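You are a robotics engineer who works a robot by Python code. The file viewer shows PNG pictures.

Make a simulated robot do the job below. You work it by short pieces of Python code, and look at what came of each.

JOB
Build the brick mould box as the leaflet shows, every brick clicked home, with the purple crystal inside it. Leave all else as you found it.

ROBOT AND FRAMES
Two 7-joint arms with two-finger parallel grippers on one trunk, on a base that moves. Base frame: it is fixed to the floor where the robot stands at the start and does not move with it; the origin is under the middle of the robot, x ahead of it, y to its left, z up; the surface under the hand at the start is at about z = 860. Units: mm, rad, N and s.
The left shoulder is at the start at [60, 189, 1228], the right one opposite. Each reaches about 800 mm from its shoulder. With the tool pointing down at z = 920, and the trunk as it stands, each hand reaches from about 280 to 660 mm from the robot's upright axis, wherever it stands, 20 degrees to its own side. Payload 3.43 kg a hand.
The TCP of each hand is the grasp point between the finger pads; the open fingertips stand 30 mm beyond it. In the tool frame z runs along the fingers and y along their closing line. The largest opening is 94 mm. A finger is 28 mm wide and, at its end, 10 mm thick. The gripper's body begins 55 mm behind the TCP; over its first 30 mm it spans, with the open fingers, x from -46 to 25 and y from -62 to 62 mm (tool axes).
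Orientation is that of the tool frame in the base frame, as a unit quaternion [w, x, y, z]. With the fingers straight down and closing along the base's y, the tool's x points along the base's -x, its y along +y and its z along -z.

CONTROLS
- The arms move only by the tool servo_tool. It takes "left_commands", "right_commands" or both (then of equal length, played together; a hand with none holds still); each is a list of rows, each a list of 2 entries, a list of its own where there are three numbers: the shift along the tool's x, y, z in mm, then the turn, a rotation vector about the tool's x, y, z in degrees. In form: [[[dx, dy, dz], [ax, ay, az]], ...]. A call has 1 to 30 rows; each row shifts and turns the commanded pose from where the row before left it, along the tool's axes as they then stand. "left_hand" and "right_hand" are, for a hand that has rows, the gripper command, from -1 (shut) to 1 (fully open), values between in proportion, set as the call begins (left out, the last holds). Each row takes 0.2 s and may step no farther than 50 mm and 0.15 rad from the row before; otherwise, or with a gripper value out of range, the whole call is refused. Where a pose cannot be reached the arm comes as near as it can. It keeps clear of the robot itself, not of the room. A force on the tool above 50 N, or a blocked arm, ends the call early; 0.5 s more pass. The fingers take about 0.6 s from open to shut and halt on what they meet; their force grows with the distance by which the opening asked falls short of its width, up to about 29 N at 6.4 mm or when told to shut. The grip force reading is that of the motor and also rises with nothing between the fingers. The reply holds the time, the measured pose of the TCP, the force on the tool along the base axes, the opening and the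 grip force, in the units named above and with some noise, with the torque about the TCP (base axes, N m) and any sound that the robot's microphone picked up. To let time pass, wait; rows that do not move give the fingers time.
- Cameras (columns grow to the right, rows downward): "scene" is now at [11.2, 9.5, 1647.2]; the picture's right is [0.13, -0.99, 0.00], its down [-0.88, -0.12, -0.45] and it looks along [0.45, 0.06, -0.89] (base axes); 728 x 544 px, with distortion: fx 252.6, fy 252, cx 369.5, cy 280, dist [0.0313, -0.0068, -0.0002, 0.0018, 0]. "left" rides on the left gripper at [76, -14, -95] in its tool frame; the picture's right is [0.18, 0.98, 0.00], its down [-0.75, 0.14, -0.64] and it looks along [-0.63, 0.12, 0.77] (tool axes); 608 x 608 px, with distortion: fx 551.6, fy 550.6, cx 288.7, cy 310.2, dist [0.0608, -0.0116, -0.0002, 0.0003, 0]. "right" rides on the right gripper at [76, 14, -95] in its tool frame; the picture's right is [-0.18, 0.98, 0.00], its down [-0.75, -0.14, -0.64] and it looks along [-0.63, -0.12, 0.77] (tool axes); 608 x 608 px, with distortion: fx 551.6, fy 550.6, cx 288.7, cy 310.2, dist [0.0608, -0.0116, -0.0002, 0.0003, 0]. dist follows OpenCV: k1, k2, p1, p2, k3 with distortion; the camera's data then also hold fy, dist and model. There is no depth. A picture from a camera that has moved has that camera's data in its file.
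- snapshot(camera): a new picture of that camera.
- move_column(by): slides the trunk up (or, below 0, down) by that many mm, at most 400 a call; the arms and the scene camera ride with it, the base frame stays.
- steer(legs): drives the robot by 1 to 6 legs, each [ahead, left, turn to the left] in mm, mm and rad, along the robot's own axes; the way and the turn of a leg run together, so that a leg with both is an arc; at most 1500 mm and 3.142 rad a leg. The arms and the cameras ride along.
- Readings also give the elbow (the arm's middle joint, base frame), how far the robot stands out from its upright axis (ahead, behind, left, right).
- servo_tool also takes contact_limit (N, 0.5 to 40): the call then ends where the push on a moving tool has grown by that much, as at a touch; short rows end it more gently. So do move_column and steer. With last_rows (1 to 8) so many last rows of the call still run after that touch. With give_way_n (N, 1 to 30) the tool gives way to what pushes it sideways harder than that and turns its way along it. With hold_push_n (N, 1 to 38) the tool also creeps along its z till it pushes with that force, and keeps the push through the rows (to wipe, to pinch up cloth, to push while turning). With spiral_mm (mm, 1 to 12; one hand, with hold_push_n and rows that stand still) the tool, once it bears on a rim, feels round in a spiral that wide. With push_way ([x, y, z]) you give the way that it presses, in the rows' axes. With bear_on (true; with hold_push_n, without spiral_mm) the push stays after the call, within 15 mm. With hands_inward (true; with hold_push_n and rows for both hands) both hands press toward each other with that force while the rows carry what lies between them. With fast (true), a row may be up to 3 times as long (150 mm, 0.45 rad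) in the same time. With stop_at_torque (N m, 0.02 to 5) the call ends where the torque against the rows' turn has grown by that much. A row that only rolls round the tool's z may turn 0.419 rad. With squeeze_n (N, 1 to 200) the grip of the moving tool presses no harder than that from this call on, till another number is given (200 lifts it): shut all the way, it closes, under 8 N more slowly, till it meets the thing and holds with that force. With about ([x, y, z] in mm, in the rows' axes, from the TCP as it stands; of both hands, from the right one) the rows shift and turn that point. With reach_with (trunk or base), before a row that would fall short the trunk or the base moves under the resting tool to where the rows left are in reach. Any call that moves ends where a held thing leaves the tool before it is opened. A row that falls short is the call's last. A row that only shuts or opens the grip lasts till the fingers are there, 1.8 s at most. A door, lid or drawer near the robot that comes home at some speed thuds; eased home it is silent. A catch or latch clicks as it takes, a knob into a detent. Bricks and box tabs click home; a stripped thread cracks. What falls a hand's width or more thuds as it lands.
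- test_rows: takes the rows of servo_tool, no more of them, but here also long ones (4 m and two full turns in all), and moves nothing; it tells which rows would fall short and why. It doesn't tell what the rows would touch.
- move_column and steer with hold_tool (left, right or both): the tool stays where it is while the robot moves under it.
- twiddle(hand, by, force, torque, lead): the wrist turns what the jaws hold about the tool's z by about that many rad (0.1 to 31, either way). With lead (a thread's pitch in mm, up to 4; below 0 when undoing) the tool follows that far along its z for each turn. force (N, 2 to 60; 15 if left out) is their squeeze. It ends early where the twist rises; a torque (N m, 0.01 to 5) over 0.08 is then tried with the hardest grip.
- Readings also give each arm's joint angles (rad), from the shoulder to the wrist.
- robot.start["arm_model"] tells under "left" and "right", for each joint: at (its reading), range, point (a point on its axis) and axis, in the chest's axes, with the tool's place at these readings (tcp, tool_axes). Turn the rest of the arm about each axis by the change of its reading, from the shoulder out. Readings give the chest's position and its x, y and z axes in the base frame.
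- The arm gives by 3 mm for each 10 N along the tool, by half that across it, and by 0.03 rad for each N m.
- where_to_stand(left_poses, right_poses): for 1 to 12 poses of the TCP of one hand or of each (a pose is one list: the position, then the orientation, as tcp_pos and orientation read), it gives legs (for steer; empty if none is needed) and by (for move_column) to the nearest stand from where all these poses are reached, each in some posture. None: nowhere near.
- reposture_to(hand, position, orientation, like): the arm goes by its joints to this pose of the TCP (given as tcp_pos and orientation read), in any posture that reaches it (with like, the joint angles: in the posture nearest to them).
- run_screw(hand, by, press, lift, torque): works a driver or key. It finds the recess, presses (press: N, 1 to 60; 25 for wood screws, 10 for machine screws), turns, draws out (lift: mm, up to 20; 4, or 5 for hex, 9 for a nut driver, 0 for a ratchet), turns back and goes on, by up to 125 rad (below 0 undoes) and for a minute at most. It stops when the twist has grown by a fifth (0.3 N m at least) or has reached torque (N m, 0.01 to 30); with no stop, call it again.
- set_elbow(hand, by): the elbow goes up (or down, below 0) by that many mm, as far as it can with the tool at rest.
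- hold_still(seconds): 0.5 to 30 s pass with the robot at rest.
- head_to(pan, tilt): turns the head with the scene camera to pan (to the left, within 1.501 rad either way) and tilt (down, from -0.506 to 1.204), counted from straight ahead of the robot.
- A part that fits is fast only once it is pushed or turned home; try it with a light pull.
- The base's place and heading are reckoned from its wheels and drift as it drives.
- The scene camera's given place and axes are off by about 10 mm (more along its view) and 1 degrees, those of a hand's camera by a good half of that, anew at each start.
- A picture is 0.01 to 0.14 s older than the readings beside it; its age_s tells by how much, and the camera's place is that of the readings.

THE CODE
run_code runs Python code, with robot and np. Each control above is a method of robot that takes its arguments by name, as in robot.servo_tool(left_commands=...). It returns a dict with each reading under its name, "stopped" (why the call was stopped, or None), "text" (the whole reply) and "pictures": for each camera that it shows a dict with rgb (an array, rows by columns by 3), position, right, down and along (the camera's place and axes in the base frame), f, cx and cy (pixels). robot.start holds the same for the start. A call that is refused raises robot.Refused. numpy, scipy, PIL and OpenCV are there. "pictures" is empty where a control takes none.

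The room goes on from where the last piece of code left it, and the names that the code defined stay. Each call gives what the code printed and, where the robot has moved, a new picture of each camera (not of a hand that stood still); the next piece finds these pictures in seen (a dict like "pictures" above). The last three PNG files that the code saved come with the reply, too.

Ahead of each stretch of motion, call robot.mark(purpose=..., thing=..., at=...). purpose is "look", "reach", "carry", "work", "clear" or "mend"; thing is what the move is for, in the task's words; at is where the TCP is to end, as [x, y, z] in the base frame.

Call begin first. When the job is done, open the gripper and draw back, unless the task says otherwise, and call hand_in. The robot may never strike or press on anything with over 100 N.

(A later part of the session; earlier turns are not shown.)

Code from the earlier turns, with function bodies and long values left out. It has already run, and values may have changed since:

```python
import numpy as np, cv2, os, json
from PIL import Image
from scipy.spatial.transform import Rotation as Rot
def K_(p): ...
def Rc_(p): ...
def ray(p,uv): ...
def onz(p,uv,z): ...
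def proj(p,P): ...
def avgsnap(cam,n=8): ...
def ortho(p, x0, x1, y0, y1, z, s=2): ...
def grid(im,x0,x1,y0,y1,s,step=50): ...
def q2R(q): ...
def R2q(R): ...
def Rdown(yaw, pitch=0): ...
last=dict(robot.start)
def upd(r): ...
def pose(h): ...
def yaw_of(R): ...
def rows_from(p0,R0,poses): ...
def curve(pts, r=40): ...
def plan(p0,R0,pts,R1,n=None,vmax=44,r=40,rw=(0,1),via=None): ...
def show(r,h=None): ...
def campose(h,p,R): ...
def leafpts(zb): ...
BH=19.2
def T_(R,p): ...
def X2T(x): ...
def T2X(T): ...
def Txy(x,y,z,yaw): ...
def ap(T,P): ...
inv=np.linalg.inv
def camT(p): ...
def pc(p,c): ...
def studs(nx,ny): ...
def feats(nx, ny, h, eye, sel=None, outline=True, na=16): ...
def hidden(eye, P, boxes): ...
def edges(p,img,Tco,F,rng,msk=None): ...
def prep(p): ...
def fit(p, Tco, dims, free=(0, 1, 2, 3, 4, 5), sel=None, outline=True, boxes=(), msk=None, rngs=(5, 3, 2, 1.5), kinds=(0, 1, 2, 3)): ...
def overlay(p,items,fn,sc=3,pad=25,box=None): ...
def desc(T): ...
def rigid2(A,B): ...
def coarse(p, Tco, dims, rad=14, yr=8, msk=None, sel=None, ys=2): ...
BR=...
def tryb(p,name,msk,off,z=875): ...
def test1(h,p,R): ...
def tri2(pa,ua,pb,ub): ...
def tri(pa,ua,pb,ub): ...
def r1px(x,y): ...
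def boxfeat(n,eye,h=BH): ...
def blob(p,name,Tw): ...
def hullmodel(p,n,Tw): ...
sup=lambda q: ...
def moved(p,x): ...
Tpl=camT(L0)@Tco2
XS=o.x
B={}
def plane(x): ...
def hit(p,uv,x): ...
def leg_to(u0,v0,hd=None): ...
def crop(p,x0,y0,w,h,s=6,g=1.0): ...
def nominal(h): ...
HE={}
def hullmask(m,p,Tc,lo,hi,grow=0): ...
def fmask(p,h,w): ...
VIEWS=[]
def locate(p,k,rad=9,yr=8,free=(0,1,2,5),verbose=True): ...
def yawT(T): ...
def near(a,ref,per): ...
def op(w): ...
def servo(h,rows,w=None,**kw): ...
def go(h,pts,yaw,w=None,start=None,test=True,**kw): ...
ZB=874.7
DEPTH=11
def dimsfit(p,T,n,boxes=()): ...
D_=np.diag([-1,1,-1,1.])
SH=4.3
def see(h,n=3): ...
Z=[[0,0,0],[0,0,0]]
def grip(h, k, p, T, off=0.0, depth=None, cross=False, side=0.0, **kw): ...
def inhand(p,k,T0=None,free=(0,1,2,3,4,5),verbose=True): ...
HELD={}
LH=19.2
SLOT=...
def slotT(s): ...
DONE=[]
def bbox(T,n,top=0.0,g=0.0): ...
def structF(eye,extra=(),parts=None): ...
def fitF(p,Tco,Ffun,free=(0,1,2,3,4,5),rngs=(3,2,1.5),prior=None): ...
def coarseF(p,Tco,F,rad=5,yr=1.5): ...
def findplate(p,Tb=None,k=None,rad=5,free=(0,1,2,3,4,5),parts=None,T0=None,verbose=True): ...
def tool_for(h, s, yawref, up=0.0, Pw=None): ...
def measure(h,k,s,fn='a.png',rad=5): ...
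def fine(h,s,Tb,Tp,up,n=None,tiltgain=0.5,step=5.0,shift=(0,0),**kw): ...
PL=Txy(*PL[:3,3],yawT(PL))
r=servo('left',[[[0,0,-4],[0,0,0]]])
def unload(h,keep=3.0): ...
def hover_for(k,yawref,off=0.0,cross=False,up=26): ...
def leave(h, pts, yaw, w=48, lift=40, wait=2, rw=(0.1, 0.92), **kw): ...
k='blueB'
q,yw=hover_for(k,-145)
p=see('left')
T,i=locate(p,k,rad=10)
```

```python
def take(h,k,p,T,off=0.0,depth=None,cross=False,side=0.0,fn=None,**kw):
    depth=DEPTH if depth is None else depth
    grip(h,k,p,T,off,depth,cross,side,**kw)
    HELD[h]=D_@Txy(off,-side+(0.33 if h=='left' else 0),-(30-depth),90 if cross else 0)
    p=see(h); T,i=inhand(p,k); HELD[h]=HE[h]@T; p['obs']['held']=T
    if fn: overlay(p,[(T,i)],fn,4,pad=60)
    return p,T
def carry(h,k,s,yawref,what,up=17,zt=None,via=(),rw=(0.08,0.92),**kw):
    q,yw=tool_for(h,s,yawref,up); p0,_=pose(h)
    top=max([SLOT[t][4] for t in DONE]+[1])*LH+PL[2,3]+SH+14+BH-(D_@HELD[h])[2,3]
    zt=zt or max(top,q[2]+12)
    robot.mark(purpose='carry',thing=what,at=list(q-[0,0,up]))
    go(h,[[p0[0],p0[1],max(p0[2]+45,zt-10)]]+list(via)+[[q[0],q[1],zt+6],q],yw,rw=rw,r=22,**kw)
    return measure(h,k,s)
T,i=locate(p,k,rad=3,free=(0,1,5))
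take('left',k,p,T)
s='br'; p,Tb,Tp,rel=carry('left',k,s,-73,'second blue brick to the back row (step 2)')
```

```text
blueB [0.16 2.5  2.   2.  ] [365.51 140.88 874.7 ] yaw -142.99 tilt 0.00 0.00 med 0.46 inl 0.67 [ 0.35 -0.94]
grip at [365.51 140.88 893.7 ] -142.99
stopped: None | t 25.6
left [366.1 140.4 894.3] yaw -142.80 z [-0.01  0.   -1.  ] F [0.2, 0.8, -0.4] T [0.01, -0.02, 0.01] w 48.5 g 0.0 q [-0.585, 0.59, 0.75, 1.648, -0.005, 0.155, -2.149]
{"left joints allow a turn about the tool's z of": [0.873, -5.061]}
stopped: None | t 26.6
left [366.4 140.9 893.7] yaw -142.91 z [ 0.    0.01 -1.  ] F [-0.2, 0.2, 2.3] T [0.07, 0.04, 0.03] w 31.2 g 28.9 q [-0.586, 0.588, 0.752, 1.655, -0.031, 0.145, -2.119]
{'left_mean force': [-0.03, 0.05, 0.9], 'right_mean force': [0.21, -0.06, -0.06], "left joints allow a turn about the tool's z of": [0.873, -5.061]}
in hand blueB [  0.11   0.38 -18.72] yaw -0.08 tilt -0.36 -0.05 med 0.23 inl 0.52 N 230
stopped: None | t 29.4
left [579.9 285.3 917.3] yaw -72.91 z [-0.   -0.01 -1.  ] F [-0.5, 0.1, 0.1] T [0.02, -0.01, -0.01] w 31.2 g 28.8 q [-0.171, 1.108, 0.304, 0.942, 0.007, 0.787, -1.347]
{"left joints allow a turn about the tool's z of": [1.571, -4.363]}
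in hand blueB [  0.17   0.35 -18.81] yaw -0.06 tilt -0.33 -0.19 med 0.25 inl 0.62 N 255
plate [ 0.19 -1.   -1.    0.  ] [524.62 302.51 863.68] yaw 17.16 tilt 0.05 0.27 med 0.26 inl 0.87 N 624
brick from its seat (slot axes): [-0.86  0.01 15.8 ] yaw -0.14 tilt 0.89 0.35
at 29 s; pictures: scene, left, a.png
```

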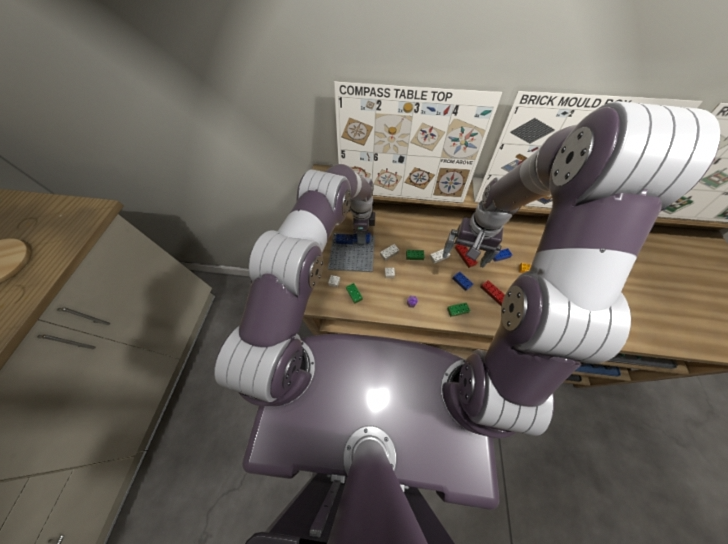

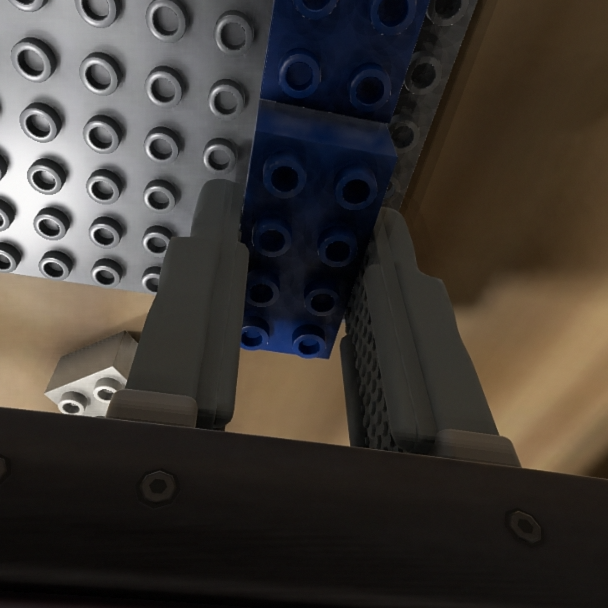

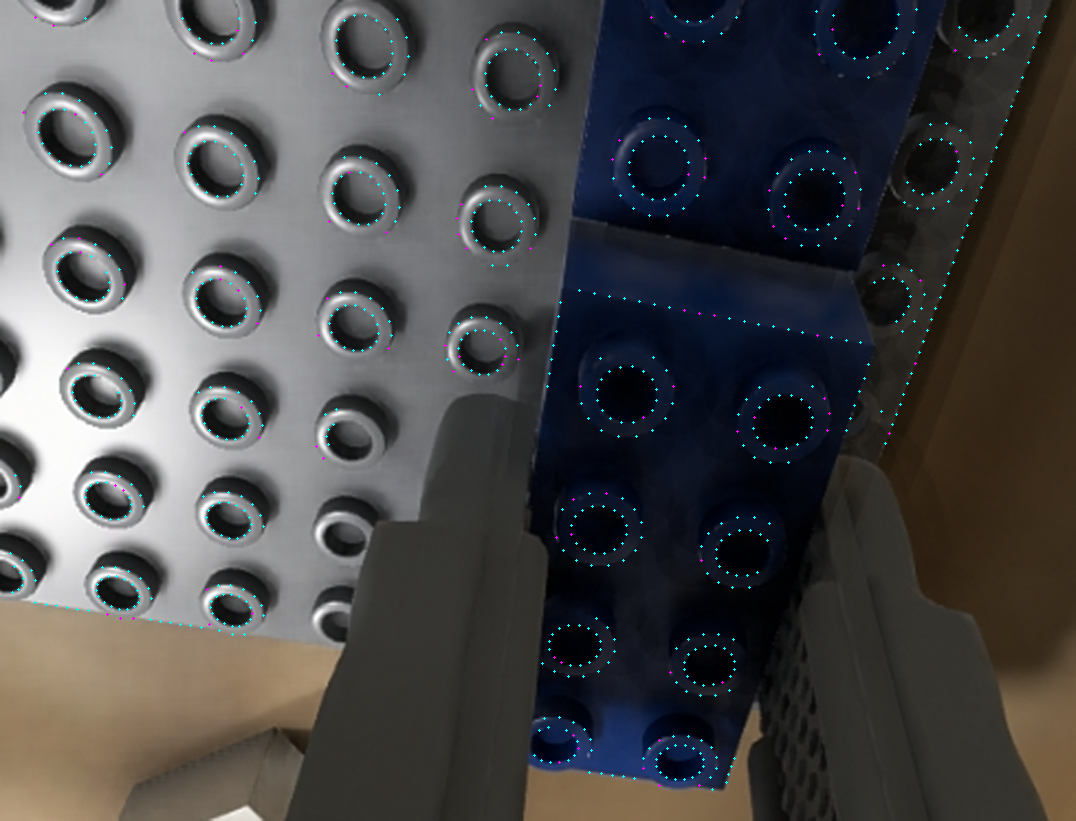

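```python
def press(h,k,s,Tb,Tp,what,force=26,n=5):
    robot.mark(purpose='work',thing=what,at=list(pose(h)[0]-[0,0,6]))
    Ts=HE[h]@Tp@slotT(s); rel=inv(Ts)@HE[h]@Tb
    dl=Ts[:3,:3]@np.r_[-rel[:2,3],0]; per=90 if SLOT[s][3]==2 else 180; dy=yawT(rel)-per*np.round(yawT(rel)/per)
    r=servo(h,[[[float(dl[0]),float(dl[1]),0],[0,0,float(dy)]]]+[Z]*(n-1),hold_push_n=force)
    return (r,)+measure(h,k,s,rad=2,fn=None)
PL=p['Tc']@Tp; PL=Txy(*PL[:3,3],yawT(PL))
fine('left',s,Tb,Tp,5.5,tiltgain=0.7)
p,Tb,Tp,rel=measure('left',k,s,rad=2,fn=None)
assert np.abs(rel[:2,3]).max()<1.2
r,p,Tb,Tp,rel=press('left',k,s,Tb,Tp,'press the second blue brick home')
```

```text
stopped: None | t 30.5
left [580.3 286.  906.9] yaw -72.91 z [ 0.  0. -1.] F [-1.3, 0.0, -0.1] T [-0.02, -0.01, -0.03] w 31.2 g 29.4 q [-0.175, 1.138, 0.3, 0.922, -0.007, 0.778, -1.335]
{"left joints allow a turn about the tool's z of": [1.571, -4.363]}
in hand blueB [  0.09   0.33 -18.72] yaw -0.11 tilt -0.33 -0.17 med 0.31 inl 0.57 N 247
plate [ 0.19 -0.5  -0.5   0.  ] [524.27 302.38 863.35] yaw 17.21 tilt -0.05 0.16 med 0.26 inl 0.89 N 608
brick from its seat (slot axes): [-0.17 -1.06  5.68] yaw -0.23 tilt 0.26 0.10
stopped: None | t 31.8
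left [579.6 287.2 900.8] yaw -72.75 z [-0.    0.01 -1.  ] F [-2.6, 1.0, 23.9] T [0.15, 0.29, -0.1] w 31.2 g 28.5 q [-0.175, 1.171, 0.29, 0.895, -0.007, 0.784, -1.332]
{'left_mean force': [-3.26, -0.37, 18.29], 'right_mean force': [0.04, 0.01, -0.15], "left joints allow a turn about the tool's z of": [1.571, -4.189], 'heard': 'click'}
in hand blueB [ -0.01   0.34 -18.57] yaw -0.12 tilt -0.27 -0.08 med 0.26 inl 0.58 N 253
plate [0.19 0.   1.5  0.  ] [524.51 304.09 863.45] yaw 17.10 tilt 0.08 0.30 med 0.25 inl 0.87 N 597
brick from its seat (slot axes): [-0.14 -0.01 -0.18] yaw 0.02 tilt 0.25 -0.05
at 32 s; pictures: scene, left
```

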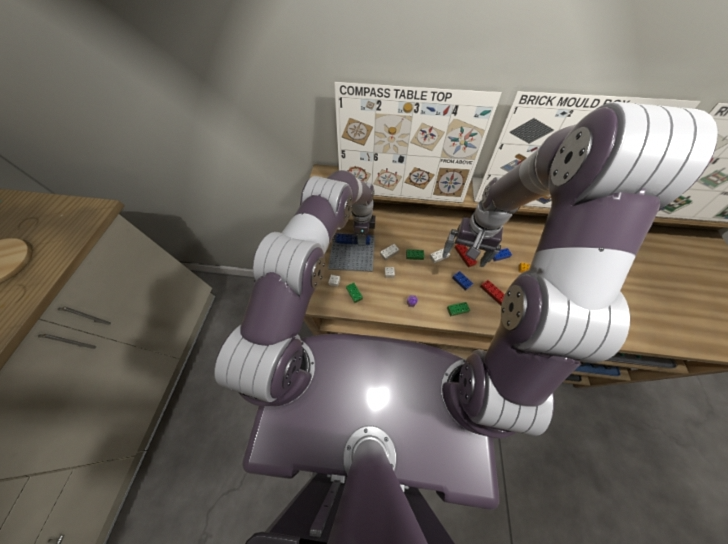

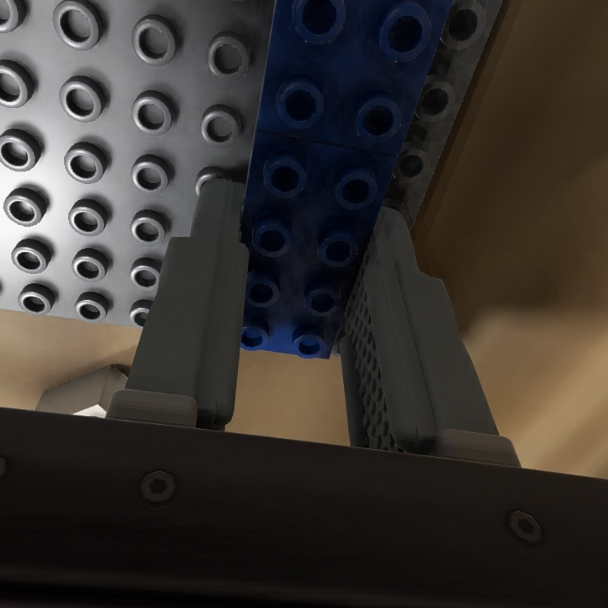

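```python
def setPL(p,Tp):
    global PL
    W=p['Tc']@Tp; PL=Txy(*W[:3,3],yawT(W))
def fetch(h,k,yawref,what,off=0.0,cross=False,lift=40,via=(),w=48,rw=(0.14,0.92),rad=10,fn=None):
    q,yw=hover_for(k,yawref,off,cross); p0,_=pose(h)
    robot.mark(purpose='reach',thing=what,at=list(q-[0,0,26+DEPTH]))
    leave(h,list(via)+[[q[0],q[1],max(q[2]+14,min(p0[2]+lift,q[2]+50))],q],yw,w=w,lift=lift,rw=rw)
    p=see(h); T,i=locate(p,k,rad=rad); p['obs'][k]=T
    if fn: overlay(p,[(T,i)],fn,3,pad=60)
    assert i['inl']>0.45 and abs((p['Tc']@T)[2,3]-ZB)<3.5
    return p,T
DONE.append('br'); setPL(p,Tp)
robot.mark(purpose='clear',thing='second blue brick',at=list(pose('left')[0]+[0,0,40])); unload('left')
k='whiteA'; p,T=fetch('left',k,-35,'first white 2x4 brick (step 2)',lift=42,rw=(0.25,0.92))
take('left',k,p,T)
s='wl'; p,Tb,Tp,rel=carry('left',k,s,17,'first white 2x4 brick to the left side (step 2)',up=27)
```

```text
stopped: None | t 32.5
left [579.7 287.4 900.7] yaw -72.75 z [ 0.    0.01 -1.  ] F [1.5, -0.2, 3.3] T [-0.05, 0.04, 0.0] w 31.2 g 28.8 q [-0.175, 1.15, 0.304, 0.916, -0.009, 0.768, -1.33]
{"left joints allow a turn about the tool's z of": [1.571, -4.189]}
stopped: None | t 35.6
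left [571.8 170.  929.5] yaw -35.53 z [ 0.  0. -1.] F [0.2, 0.5, 0.4] T [0.0, -0.01, -0.03] w 48.2 g 0.1 q [-0.396, 1.061, 0.318, 0.976, -0.002, 0.785, -0.466]
{"left joints allow a turn about the tool's z of": [2.443, -3.316]}
whiteA [ 0.15 -0.5  -1.5   2.  ] [569.35 170.98 876.53] yaw -34.63 tilt -0.00 0.00 med 0.21 inl 0.93 [-0.   -0.11]
grip at [569.35 170.98 895.53] -34.63
stopped: None | t 37.4
left [568.  169.4 894.6] yaw -34.66 z [-0.  0. -1.] F [0.9, -0.5, 1.5] T [-0.01, -0.01, 0.01] w 48.2 g 0.0 q [-0.398, 1.141, 0.321, 0.932, -0.003, 0.747, -0.447]
{"left joints allow a turn about the tool's z of": [2.443, -3.316]}
stopped: None | t 38.0
left [567.8 169.7 894.7] yaw -34.66 z [-0.01  0.   -1.  ] F [-0.3, -0.3, -0.6] T [0.02, 0.01, 0.02] w 30.7 g 29.0 q [-0.398, 1.141, 0.321, 0.932, -0.003, 0.75, -0.447]
{'left_mean force': [-0.27, -0.26, 0.23], 'right_mean force': [-0.13, -0.36, -0.1], "left joints allow a turn about the tool's z of": [2.443, -3.316]}
in hand whiteA [  0.58   0.35 -19.49] yaw 0.35 tilt -0.29 0.03 med 0.24 inl 0.67 N 268
stopped: None | t 41.0
left [509.2 353.4 928.2] yaw 17.02 z [ 0.   -0.01 -1.  ] F [-0.1, 0.5, 0.2] T [-0.01, 0.01, -0.01] w 30.7 g 29.2 q [-0.017, 0.843, 0.473, 1.234, 0.009, 0.586, 0.063]
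{"left joints allow a turn about the tool's z of": [2.967, -2.793]}
in hand whiteA [  0.6    0.39 -19.56] yaw 0.31 tilt -0.40 0.13 med 0.23 inl 0.60 N 262
plate [ 0.2 -4.   2.   0. ] [520.35 304.89 863.37] yaw 17.38 tilt 0.26 -0.16 med 0.18 inl 0.98 N 774
brick from its seat (slot axes): [ 4.26  1.76 26.23] yaw -0.04 tilt -0.73 -0.06
at 41 s; pictures: scene, left, a.png
```

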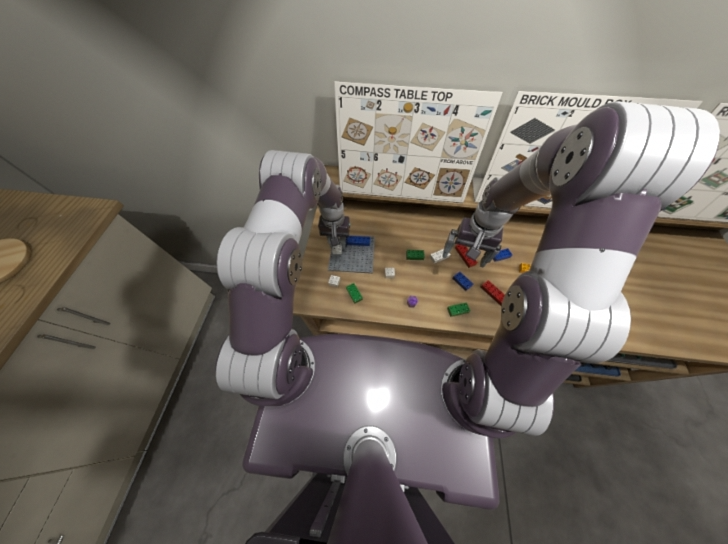

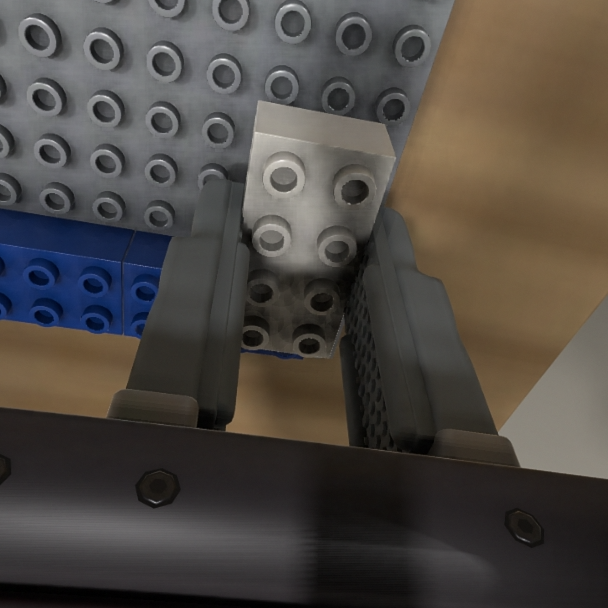

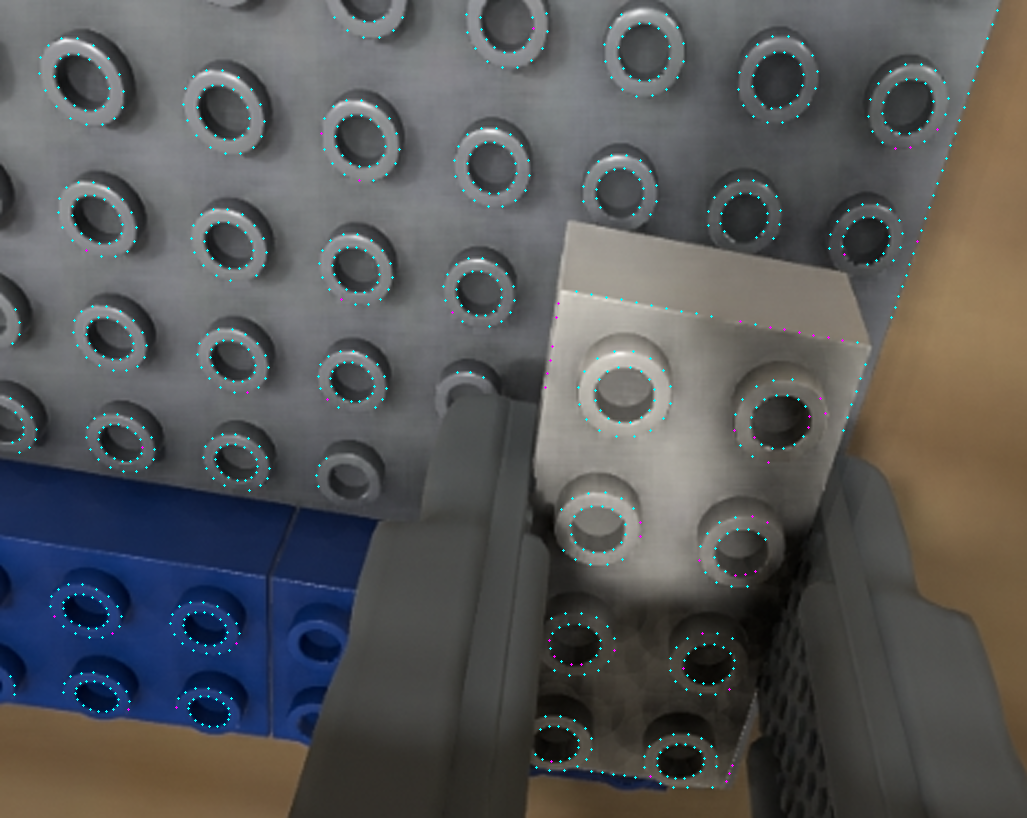

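```python
for v in VIEWS:
    if 'obs' in v and 'plate' in v['obs']:
        print(desc(v['Tc']@v['obs']['plate']),'|',desc(v['Tk']@HE[v['h']]@v['obs']['plate']))
Sx=avgsnap('scene',6); Sxc=moved(Sx,XS)
o=grid(ortho(Sxc,250,700,-150,450,863,2.2),250,700,-150,450,2.2)
def drawT(o,T,hx,hy,x1,y1,s,col=(255,0,0)):
    c=ap(T,[[hx,hy,0],[hx,-hy,0],[-hx,-hy,0],[-hx,hy,0]]); cv2.polylines(o,[np.c_[(y1-c[:,1])*s,(x1-c[:,0])*s].round().astype(np.int32)],True,col,1)
drawT(o,Tpl,80,80,700,450,2.2)
for kk in['sqA','sqB','greenA','greenB','greenC']: drawT(o,B[kk],BR[kk][3]*8,16,700,450,2.2)
Image.fromarray(o).save('a.png')
```

```text
[525.05 303.18 863.51] yaw 16.99 tilt 0.10 0.33 | [523.48 304.22 865.12] yaw 16.98 tilt 0.01 0.19
[523.93 302.82 864.1 ] yaw 16.94 tilt 0.16 0.43 | [523.93 301.98 863.49] yaw 16.95 tilt 0.04 0.06
[524.78 302.93 863.14] yaw 17.10 tilt -0.02 0.27 | [524.25 303.6  864.54] yaw 17.11 tilt 0.03 0.11
[524.11 302.75 863.6 ] yaw 17.11 tilt 0.07 0.31 | [525.49 302.07 864.68] yaw 17.15 tilt -0.03 0.10
[524.62 302.51 863.68] yaw 17.16 tilt 0.05 0.27 | [523.67 302.2  864.13] yaw 17.30 tilt -0.08 0.16
[524.27 302.38 863.35] yaw 17.21 tilt -0.05 0.16 | [523.09 302.83 863.24] yaw 17.36 tilt 0.04 0.02
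[524.51 304.09 863.45] yaw 17.10 tilt 0.08 0.30 | [525.02 303.12 864.11] yaw 17.18 tilt -0.05 0.10
[520.35 304.89 863.37] yaw 17.38 tilt 0.26 -0.16 | [520.21 302.61 864.05] yaw 17.29 tilt 0.07 -0.05
at 41 s; pictures: a.png
```

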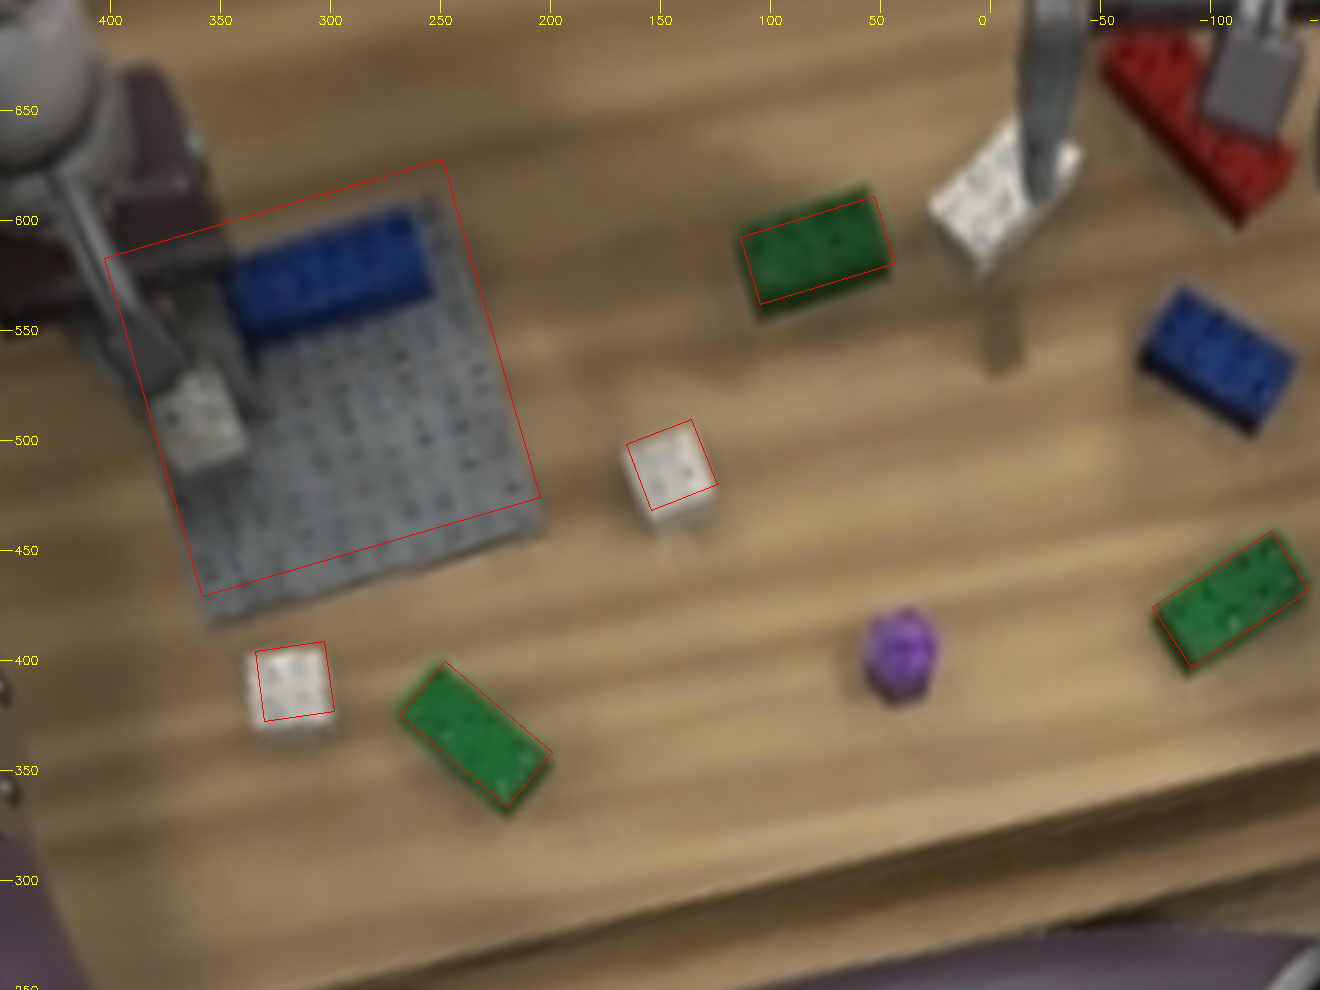

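```python
def rect(s):
    x,y,a,n,l=SLOT[s]; hx,hy=(n*8,16) if a==0 else (16,n*8); return np.array([x-hx,y-hy]),np.array([x+hx,y+hy])
def away(s):
    lo,hi=rect(s); v=np.zeros(2)
    for t in DONE:
        if SLOT[t][4]!=SLOT[s][4]: continue
        a,b=rect(t); ov=np.minimum(hi,b)-np.maximum(lo,a)
        for j in(0,1):
            if ov[j]==0 and ov[1-j]>0: v[j]+=np.sign((lo+hi-a-b)[j])
    return (inv(slotT(s))[:3,:3]@np.r_[np.clip(v,-1,1),0])[:2]
def lower(h,s,Tb,Tp,up=5.8,tiltgain=0.7,gap=1.3,end=0.2,**kw):
    Ts=HE[h]@Tp@slotT(s); Hb=HE[h]@Tb; rel=inv(Ts)@Hb; per=90 if SLOT[s][3]==2 else 180
    fl=Txy(0,0,0,-per*np.round(yawT(rel)/per)); Hb=Hb@fl; rel=rel@fl
    rv=Rot.from_matrix(rel[:3,:3]).as_rotvec(); keep=np.r_[rv[:2]*(1-tiltgain),0]; z0=rel[2,3]; aw=away(s)
    z1=max(z0-3,up+6); way=[(0.6,aw*gap,z0-(z0-z1)*0.3),(1,aw*gap,z1)]
    m=max(2,int(np.ceil((z1-up)/6)))
    for j in range(1,m+1):
        f=j/m; way.append((1,aw*(gap+(end-gap)*np.clip((f-0.4)/0.6,0,1)),z1+(up-z1)*(1-(1-f)**1.4)))
    poses=[]
    for b,sh,z in way:
        M=Ts@X2T(np.r_[rel[:2,3]*(1-b)+sh*b,z,rv*(1-b)+keep*b])@inv(Hb); poses.append((M[:3,3],Rot.from_matrix(M[:3,:3])))
    return servo(h,rows_from(np.zeros(3),Rot.identity(),poses),contact_limit=kw.pop('contact_limit',8),**kw)
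def seat(h,k,s,p,Tb,Tp,what,force=26):
    setPL(p,Tp); lower(h,s,Tb,Tp)
    p,Tb,Tp,rel=measure(h,k,s,rad=3,fn=None)
    assert np.abs(rel[:2,3]).max()<1.8 and rel[2,3]<9,'off'
    r,p,Tb,Tp,rel=press(h,k,s,Tb,Tp,what,force)
    ok=r.get('heard') is not None and 'click' in str(r.get('heard')) and abs(rel[2,3])<1.0
    print('SEATED' if ok else 'NOT SEATED',r.get('heard'))
    if ok: DONE.append(s); setPL(p,Tp)
    return ok,p,Tb,Tp
print(away(s))
ok,p,Tb,Tp=seat('left',k,s,p,Tb,Tp,'press the first white 2x4 brick home')
```

```text
[-1.  0.]
stopped: None | t 42.6
left [507.6 348.8 907.8] yaw 16.91 z [-0.01 -0.01 -1.  ] F [-0.1, 0.5, 0.1] T [0.0, 0.01, -0.01] w 30.7 g 28.5 q [-0.024, 0.892, 0.48, 1.21, 0.012, 0.565, 0.068]
{"left joints allow a turn about the tool's z of": [2.967, -2.793]}
in hand whiteA [  0.41   0.37 -19.29] yaw 0.33 tilt -0.20 0.28 med 0.26 inl 0.58 N 257
plate [ 0.2  0.5 -0.5  0. ] [521.18 304.47 862.71] yaw 17.28 tilt 0.20 0.09 med 0.19 inl 0.97 N 868
brick from its seat (slot axes): [ 0.35 -1.33  6.53] yaw -0.04 tilt 0.11 -0.08
stopped: None | t 44.0
left [506.7 348.6 905.6] yaw 17.02 z [-0. -0. -1.] F [-2.9, -1.4, 26.1] T [0.2, 0.32, 0.02] w 30.7 g 29.0 q [-0.024, 0.909, 0.476, 1.194, 0.0, 0.565, 0.079]
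{'left_mean force': [-1.81, -1.13, 22.33], 'right_mean force': [-0.06, -0.38, -0.12], "left joints allow a turn about the tool's z of": [2.967, -2.793]}
in hand whiteA [  0.42   0.3  -19.22] yaw 0.29 tilt -0.19 0.37 med 0.25 inl 0.64 N 265
plate [ 0.2  0.  -1.   0. ] [520.43 304.1  863.24] yaw 17.30 tilt 0.18 -0.06 med 0.19 inl 0.96 N 865
brick from its seat (slot axes): [ 0.45 -1.15  3.99] yaw 0.01 tilt -0.26 0.45
NOT SEATED None
at 44 s; pictures: scene, left
```

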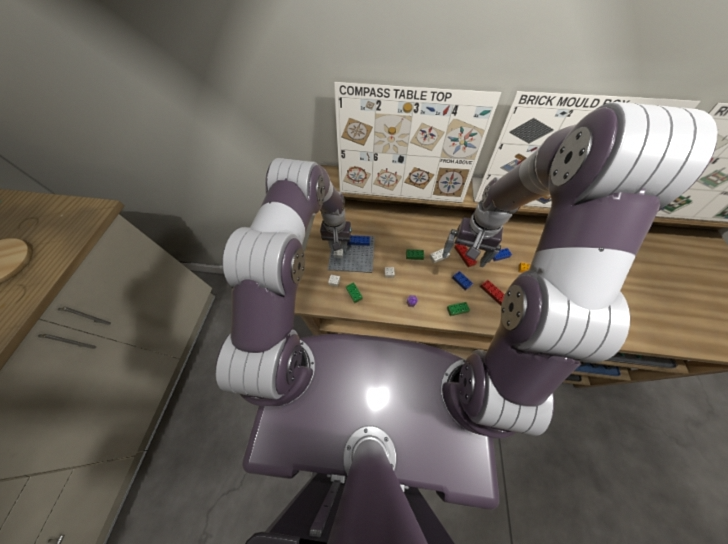

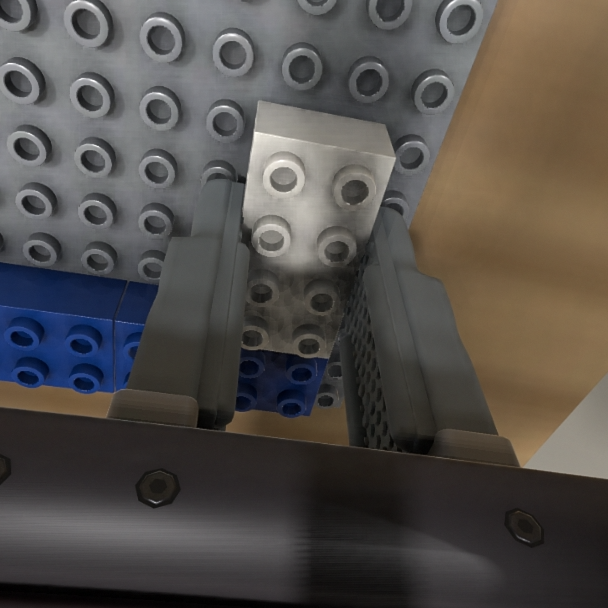

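```python
robot.mark(purpose='mend',thing='line up the first white 2x4 brick with the studs',at=list(pose('left')[0]+[0,0,1]))
servo('left',[[[0,0,-7],[0,0,0]],[[0,0,-4.5],[0,0,0]]])
p,Tb,Tp,rel=measure('left',k,s,rad=2,fn=None)
```

```text
stopped: None | t 44.8
left [505.  349.3 905.8] yaw 17.02 z [-0. -0. -1.] F [0.5, 0.3, 1.0] T [-0.01, -0.02, 0.01] w 30.7 g 28.8 q [-0.026, 0.89, 0.487, 1.215, -0.003, 0.552, 0.082]
{"left joints allow a turn about the tool's z of": [2.967, -2.793]}
in hand whiteA [  0.39   0.31 -19.17] yaw 0.30 tilt -0.14 0.46 med 0.25 inl 0.63 N 265
plate [ 0.2 -1.  -0.5  0. ] [519.93 304.4  863.32] yaw 17.54 tilt 0.22 -0.05 med 0.20 inl 0.95 N 867
brick from its seat (slot axes): [-0.47 -0.39  4.14] yaw -0.22 tilt -0.14 0.54
at 45 s; pictures: scene
```

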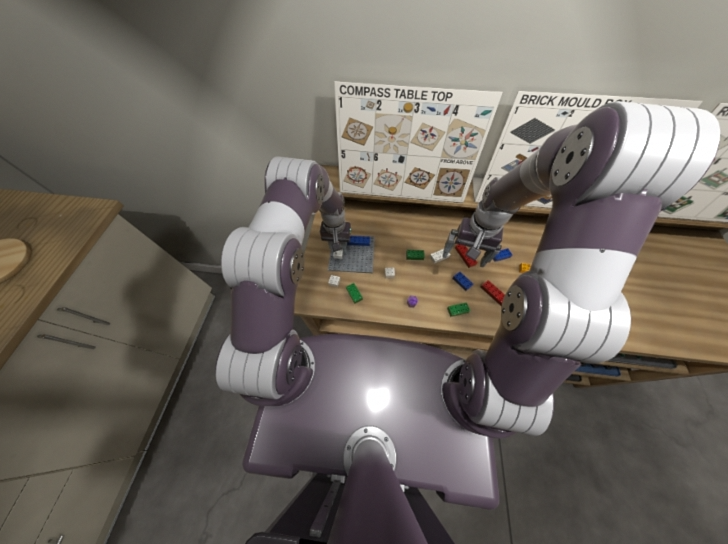

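```python
def engage(h,s,Tb,Tp,to=1.5,gain=1.0,**kw):
    Ts=HE[h]@Tp@slotT(s); rel=inv(Ts)@HE[h]@Tb; per=90 if SLOT[s][3]==2 else 180; dy=yawT(rel)-per*np.round(yawT(rel)/per)
    dl=Ts[:3,:3]@np.r_[-rel[:2,3]*gain,0]; dn=Ts[:3,:3]@np.array([0,0,-1.]); free=max(0,rel[2,3]-5.2); rest=rel[2,3]-free-to
    L=lambda v:[float(a) for a in v]
    rows=[[L(dl+dn*free*0.6),[0,0,float(dy)]],[L(dn*free*0.4),[0,0,0]],[L(dn*rest*0.5),[0,0,0]],[L(dn*rest*0.5),[0,0,0]]]
    return servo(h,rows,**kw)
def push(h,k,s,what,force=26,n=4):
    robot.mark(purpose='work',thing=what,at=list(pose(h)[0]-[0,0,3]))
    r=servo(h,[Z]*n,hold_push_n=force); p,Tb,Tp,rel=measure(h,k,s,rad=2,fn=None)
    ok='click' in str(r.get('heard')) and abs(rel[2,3])<1.0
    print('SEATED' if ok else 'NOT SEATED',r.get('heard'))
    if ok: DONE.append(s); setPL(p,Tp)
    return ok,p,Tb,Tp
engage('left',s,Tb,Tp)
p,Tb,Tp,rel=measure('left',k,s,rad=2,fn=None)
if rel[2,3]<3.8 or np.abs(rel[:2,3]).max()<0.5: ok,p,Tb,Tp=push('left',k,s,'press the first white 2x4 brick home')
```

```text
stopped: None | t 45.8
left [507.1 350.1 905. ] yaw 17.36 z [-0. -0. -1.] F [-0.2, 1.4, 3.4] T [0.05, -0.03, -0.02] w 30.7 g 28.7 q [-0.023, 0.895, 0.483, 1.208, 0.003, 0.555, 0.077]
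{"left joints allow a turn about the tool's z of": [2.967, -2.793]}
in hand whiteA [  0.38   0.32 -19.16] yaw 0.29 tilt -0.14 0.48 med 0.25 inl 0.62 N 263
plate [ 0.2  1.  -0.5  0. ] [521.64 304.69 863.1 ] yaw 17.65 tilt 0.19 0.09 med 0.21 inl 0.95 N 870
brick from its seat (slot axes): [0.14 0.01 3.46] yaw -0.00 tilt -0.08 0.31
stopped: None | t 46.9
left [505.4 349.8 900.7] yaw 17.36 z [-0. -0. -1.] F [-3.2, 1.3, 22.6] T [-0.02, 0.18, 0.02] w 30.7 g 28.9 q [-0.023, 0.92, 0.478, 1.189, 0.003, 0.559, 0.079]
{'left_mean force': [-3.44, 1.27, 16.9], 'right_mean force': [0.22, -0.06, -0.06], "left joints allow a turn about the tool's z of": [2.967, -2.793], 'heard': 'click'}
in hand whiteA [  0.42   0.32 -19.21] yaw 0.27 tilt -0.16 0.43 med 0.26 inl 0.64 N 266
plate [ 0.2 -1.5 -0.5  0. ] [520.01 304.38 862.36] yaw 17.62 tilt 0.18 -0.00 med 0.19 inl 0.95 N 862
brick from its seat (slot axes): [ 0.13  0.   -0.07] yaw 0.01 tilt -0.21 0.34
SEATED click
at 47 s; pictures: scene, left
```

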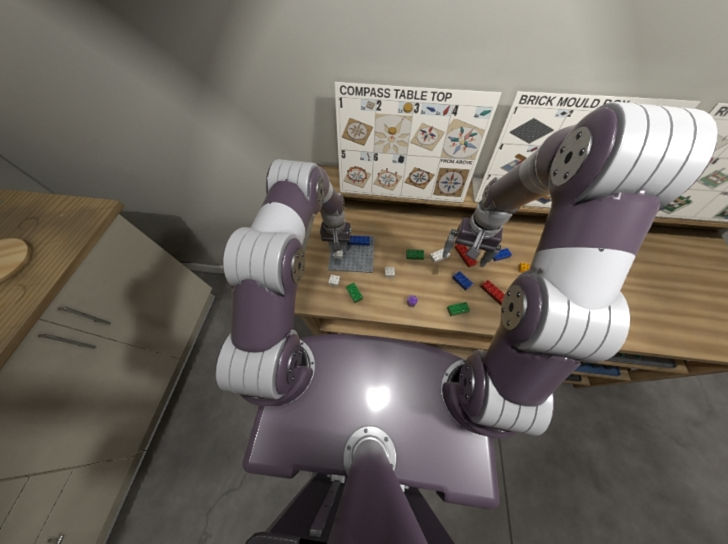

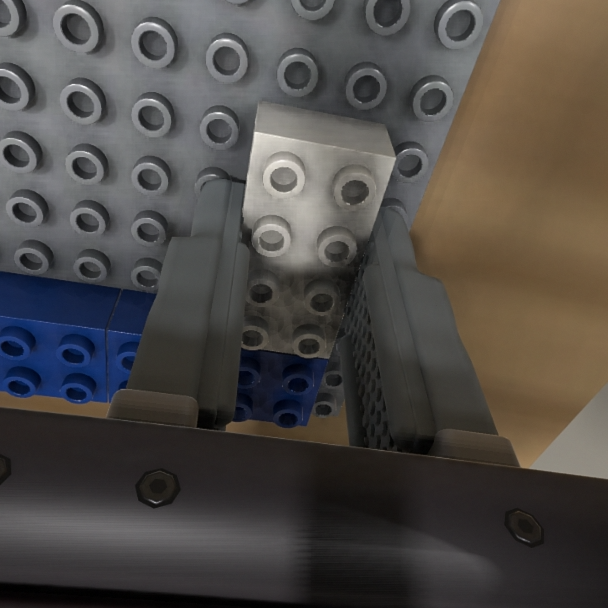

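```python
def both(lrows,rrows,lw=None,rw_=None,**kw):
    n=max(len(lrows),len(rrows)); lrows=lrows+[Z]*(n-len(lrows)); rrows=rrows+[Z]*(n-len(rrows))
    t=robot.test_rows(left_commands=lrows,right_commands=rrows)['text']
    if 'every row is in reach' not in t: raise RuntimeError(t)
    a={}
    if lw is not None: a['left_hand']=op(lw)
    if rw_ is not None: a['right_hand']=op(rw_)
    r=upd(robot.servo_tool(left_commands=lrows,right_commands=rrows,**a,**kw)); show(r); return r
def seat(h,k,s,p,Tb,Tp,what,force=26):
    setPL(p,Tp); lower(h,s,Tb,Tp,up=7)
    p,Tb,Tp,rel=measure(h,k,s,rad=3,fn=None)
    assert np.abs(rel[:2,3]).max()<2.5 and rel[2,3]<10.5,'off'
    robot.mark(purpose='work',thing=what,at=list(pose(h)[0]-[0,0,rel[2,3]]))
    engage(h,s,Tb,Tp)
    p,Tb,Tp,rel=measure(h,k,s,rad=3,fn=None)
    if np.abs(rel[:2,3]).max()>0.6:
        print('NOT ENGAGED'); return False,p,Tb,Tp
    return push(h,k,s,what,force)
robot.mark(purpose='clear',thing='first white 2x4 brick',at=list(pose('left')[0]+[0,0,40])); unload('left')
k='whiteB'; q,yw=hover_for(k,-44)
robot.mark(purpose='reach',thing='second white 2x4 brick (step 2), the left hand making room',at=list(q-[0,0,37]))
p0,R0=pose('left'); lrows=[Z]*2+plan(p0,R0,[p0+[0,0,70],[350,460,1010]],Rdown(25),rw=(0.25,1),r=30)
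p0,R0=pose('right'); rrows=plan(p0,R0,[q+[0,0,45],q],Rdown(yw),n=len(lrows),rw=(0,0.85))
both(lrows,rrows,48,48)
p=see('right'); T,i=locate(p,k,rad=10); p['obs'][k]=T; overlay(p,[(T,i)],'a.png',3,pad=60)
```

```text
stopped: None | t 47.5
left [506.7 350.9 900.7] yaw 17.36 z [-0. -0. -1.] F [1.1, 0.4, 2.9] T [0.01, -0.04, 0.01] w 30.7 g 29.0 q [-0.024, 0.904, 0.485, 1.203, 0.002, 0.55, 0.08]
{"left joints allow a turn about the tool's z of": [2.967, -2.793]}
stopped: None | t 50.0
left [ 350.3  458.6 1008.8] yaw 25.07 z [-0.   -0.01 -1.  ] F [0.3, 0.3, -0.2] T [0.01, -0.03, 0.0] w 48.4 g 0.2 q [0.384, 0.349, 0.609, 1.71, 0.014, 0.475, -0.202]
right [619.5  -4.6 929.3] yaw -43.79 z [-0.  0. -1.] F [-0.3, 0.0, -0.3] T [0.02, 0.01, -0.01] w 48.6 g 0.0 q [0.014, 1.072, 0.08, 1.379, 0.009, 0.611, 0.986]
{"left joints allow a turn about the tool's z of": [2.793, -3.142], "right joints allow a turn about the tool's z of": [1.92, -4.014]}
whiteB [ 0.17  0.   -1.5   0.  ] [618.62  -4.92 875.84] yaw -43.98 tilt 0.00 0.00 med 0.25 inl 0.90 [-0.25 -0.09]
at 50 s; pictures: scene, right, left, a.png
```

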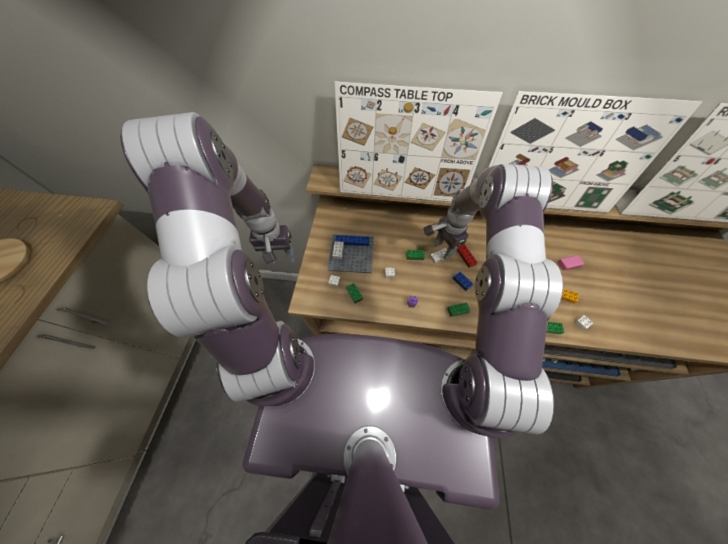

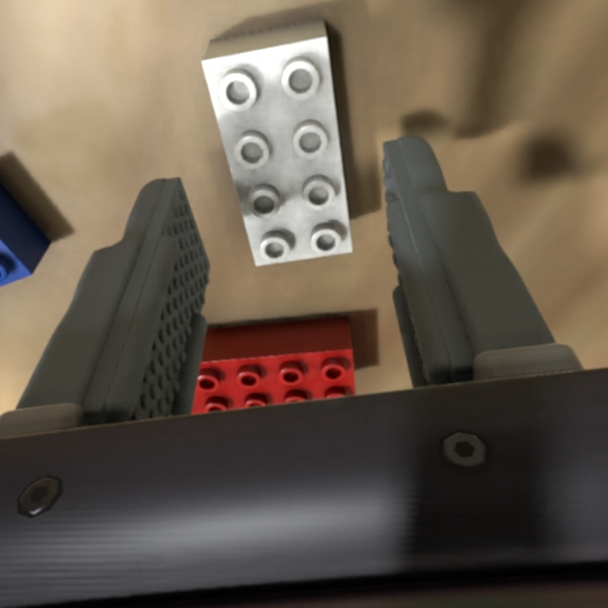

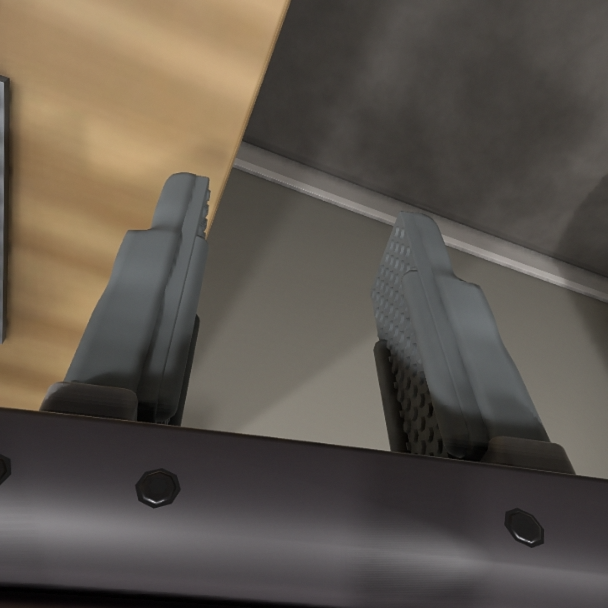

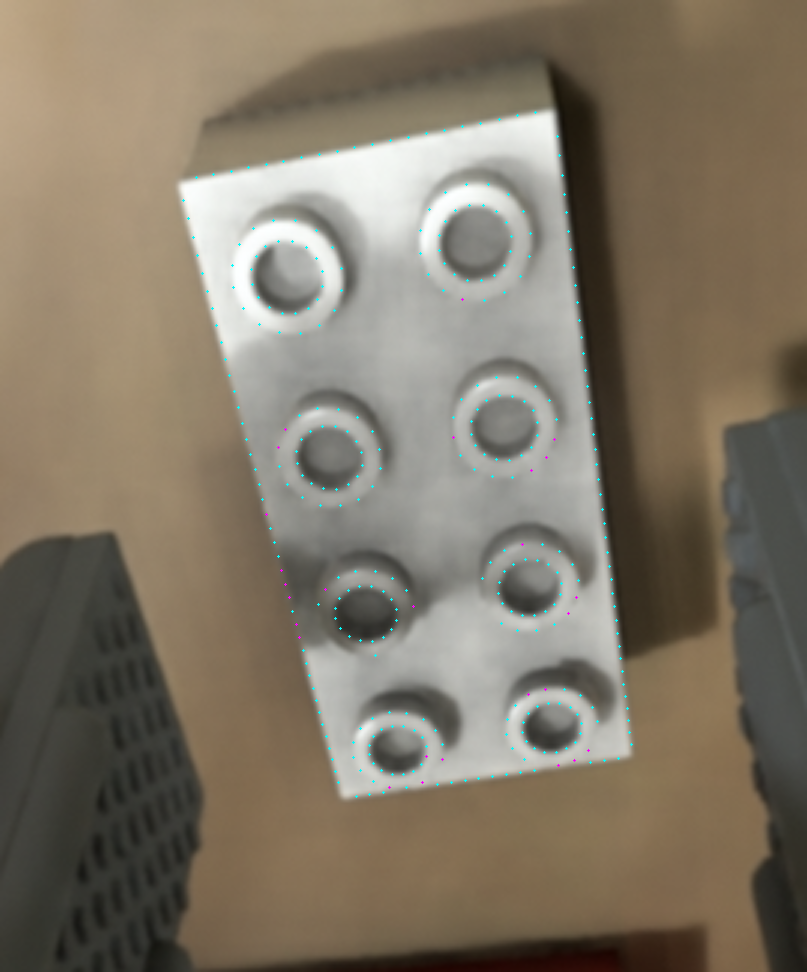

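```python
take('right',k,p,T)
s='wr'; p,Tb,Tp,rel=carry('right',k,s,17,'second white 2x4 brick to the right side (step 2)',up=27)
```

```text
grip at [618.62  -4.92 894.84] -43.98
stopped: None | t 51.2
right [618.8  -4.3 894.7] yaw -44.31 z [ 0. -0. -1.] F [-0.5, 0.1, -0.4] T [0.0, 0.01, -0.01] w 48.6 g 0.0 q [0.007, 1.148, 0.098, 1.328, -0.009, 0.564, 1.014]
{"right joints allow a turn about the tool's z of": [1.92, -4.014]}
stopped: None | t 52.3
right [620.4  -6.  896.1] yaw -44.30 z [ 0.   -0.01 -1.  ] F [-0.1, 0.2, 0.8] T [0.03, 0.0, 0.0] w 30.6 g 28.7 q [0.01, 1.148, 0.096, 1.326, -0.009, 0.567, 1.012]
{'left_mean force': [0.32, 0.19, -0.18], 'right_mean force': [-0.06, -0.12, -0.09], "right joints allow a turn about the tool's z of": [1.92, -4.014]}
in hand whiteB [  0.63  -0.21 -19.4 ] yaw 0.23 tilt 0.34 -0.38 med 0.21 inl 0.66 N 259
stopped: None | t 55.0
right [535.  258.2 928.2] yaw 17.49 z [-0. -0. -1.] F [0.4, -0.6, 1.0] T [-0.02, 0.0, 0.0] w 30.6 g 29.0 q [-0.529, 1.26, 0.007, 1.045, 0.002, 0.827, 0.466]
{"right joints allow a turn about the tool's z of": [2.443, -3.491]}
in hand whiteB [  0.6   -0.2  -19.38] yaw 0.31 tilt 0.14 -0.35 med 0.24 inl 0.71 N 274
plate [0.2 1.  1.5 0. ] [520.25 305.68 863.58] yaw 17.32 tilt 0.16 -0.43 med 0.22 inl 0.95 N 569
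brick from its seat (slot axes): [ 0.38 -2.26 25.67] yaw 0.48 tilt 0.09 0.10
at 55 s; pictures: scene, right, a.png
```

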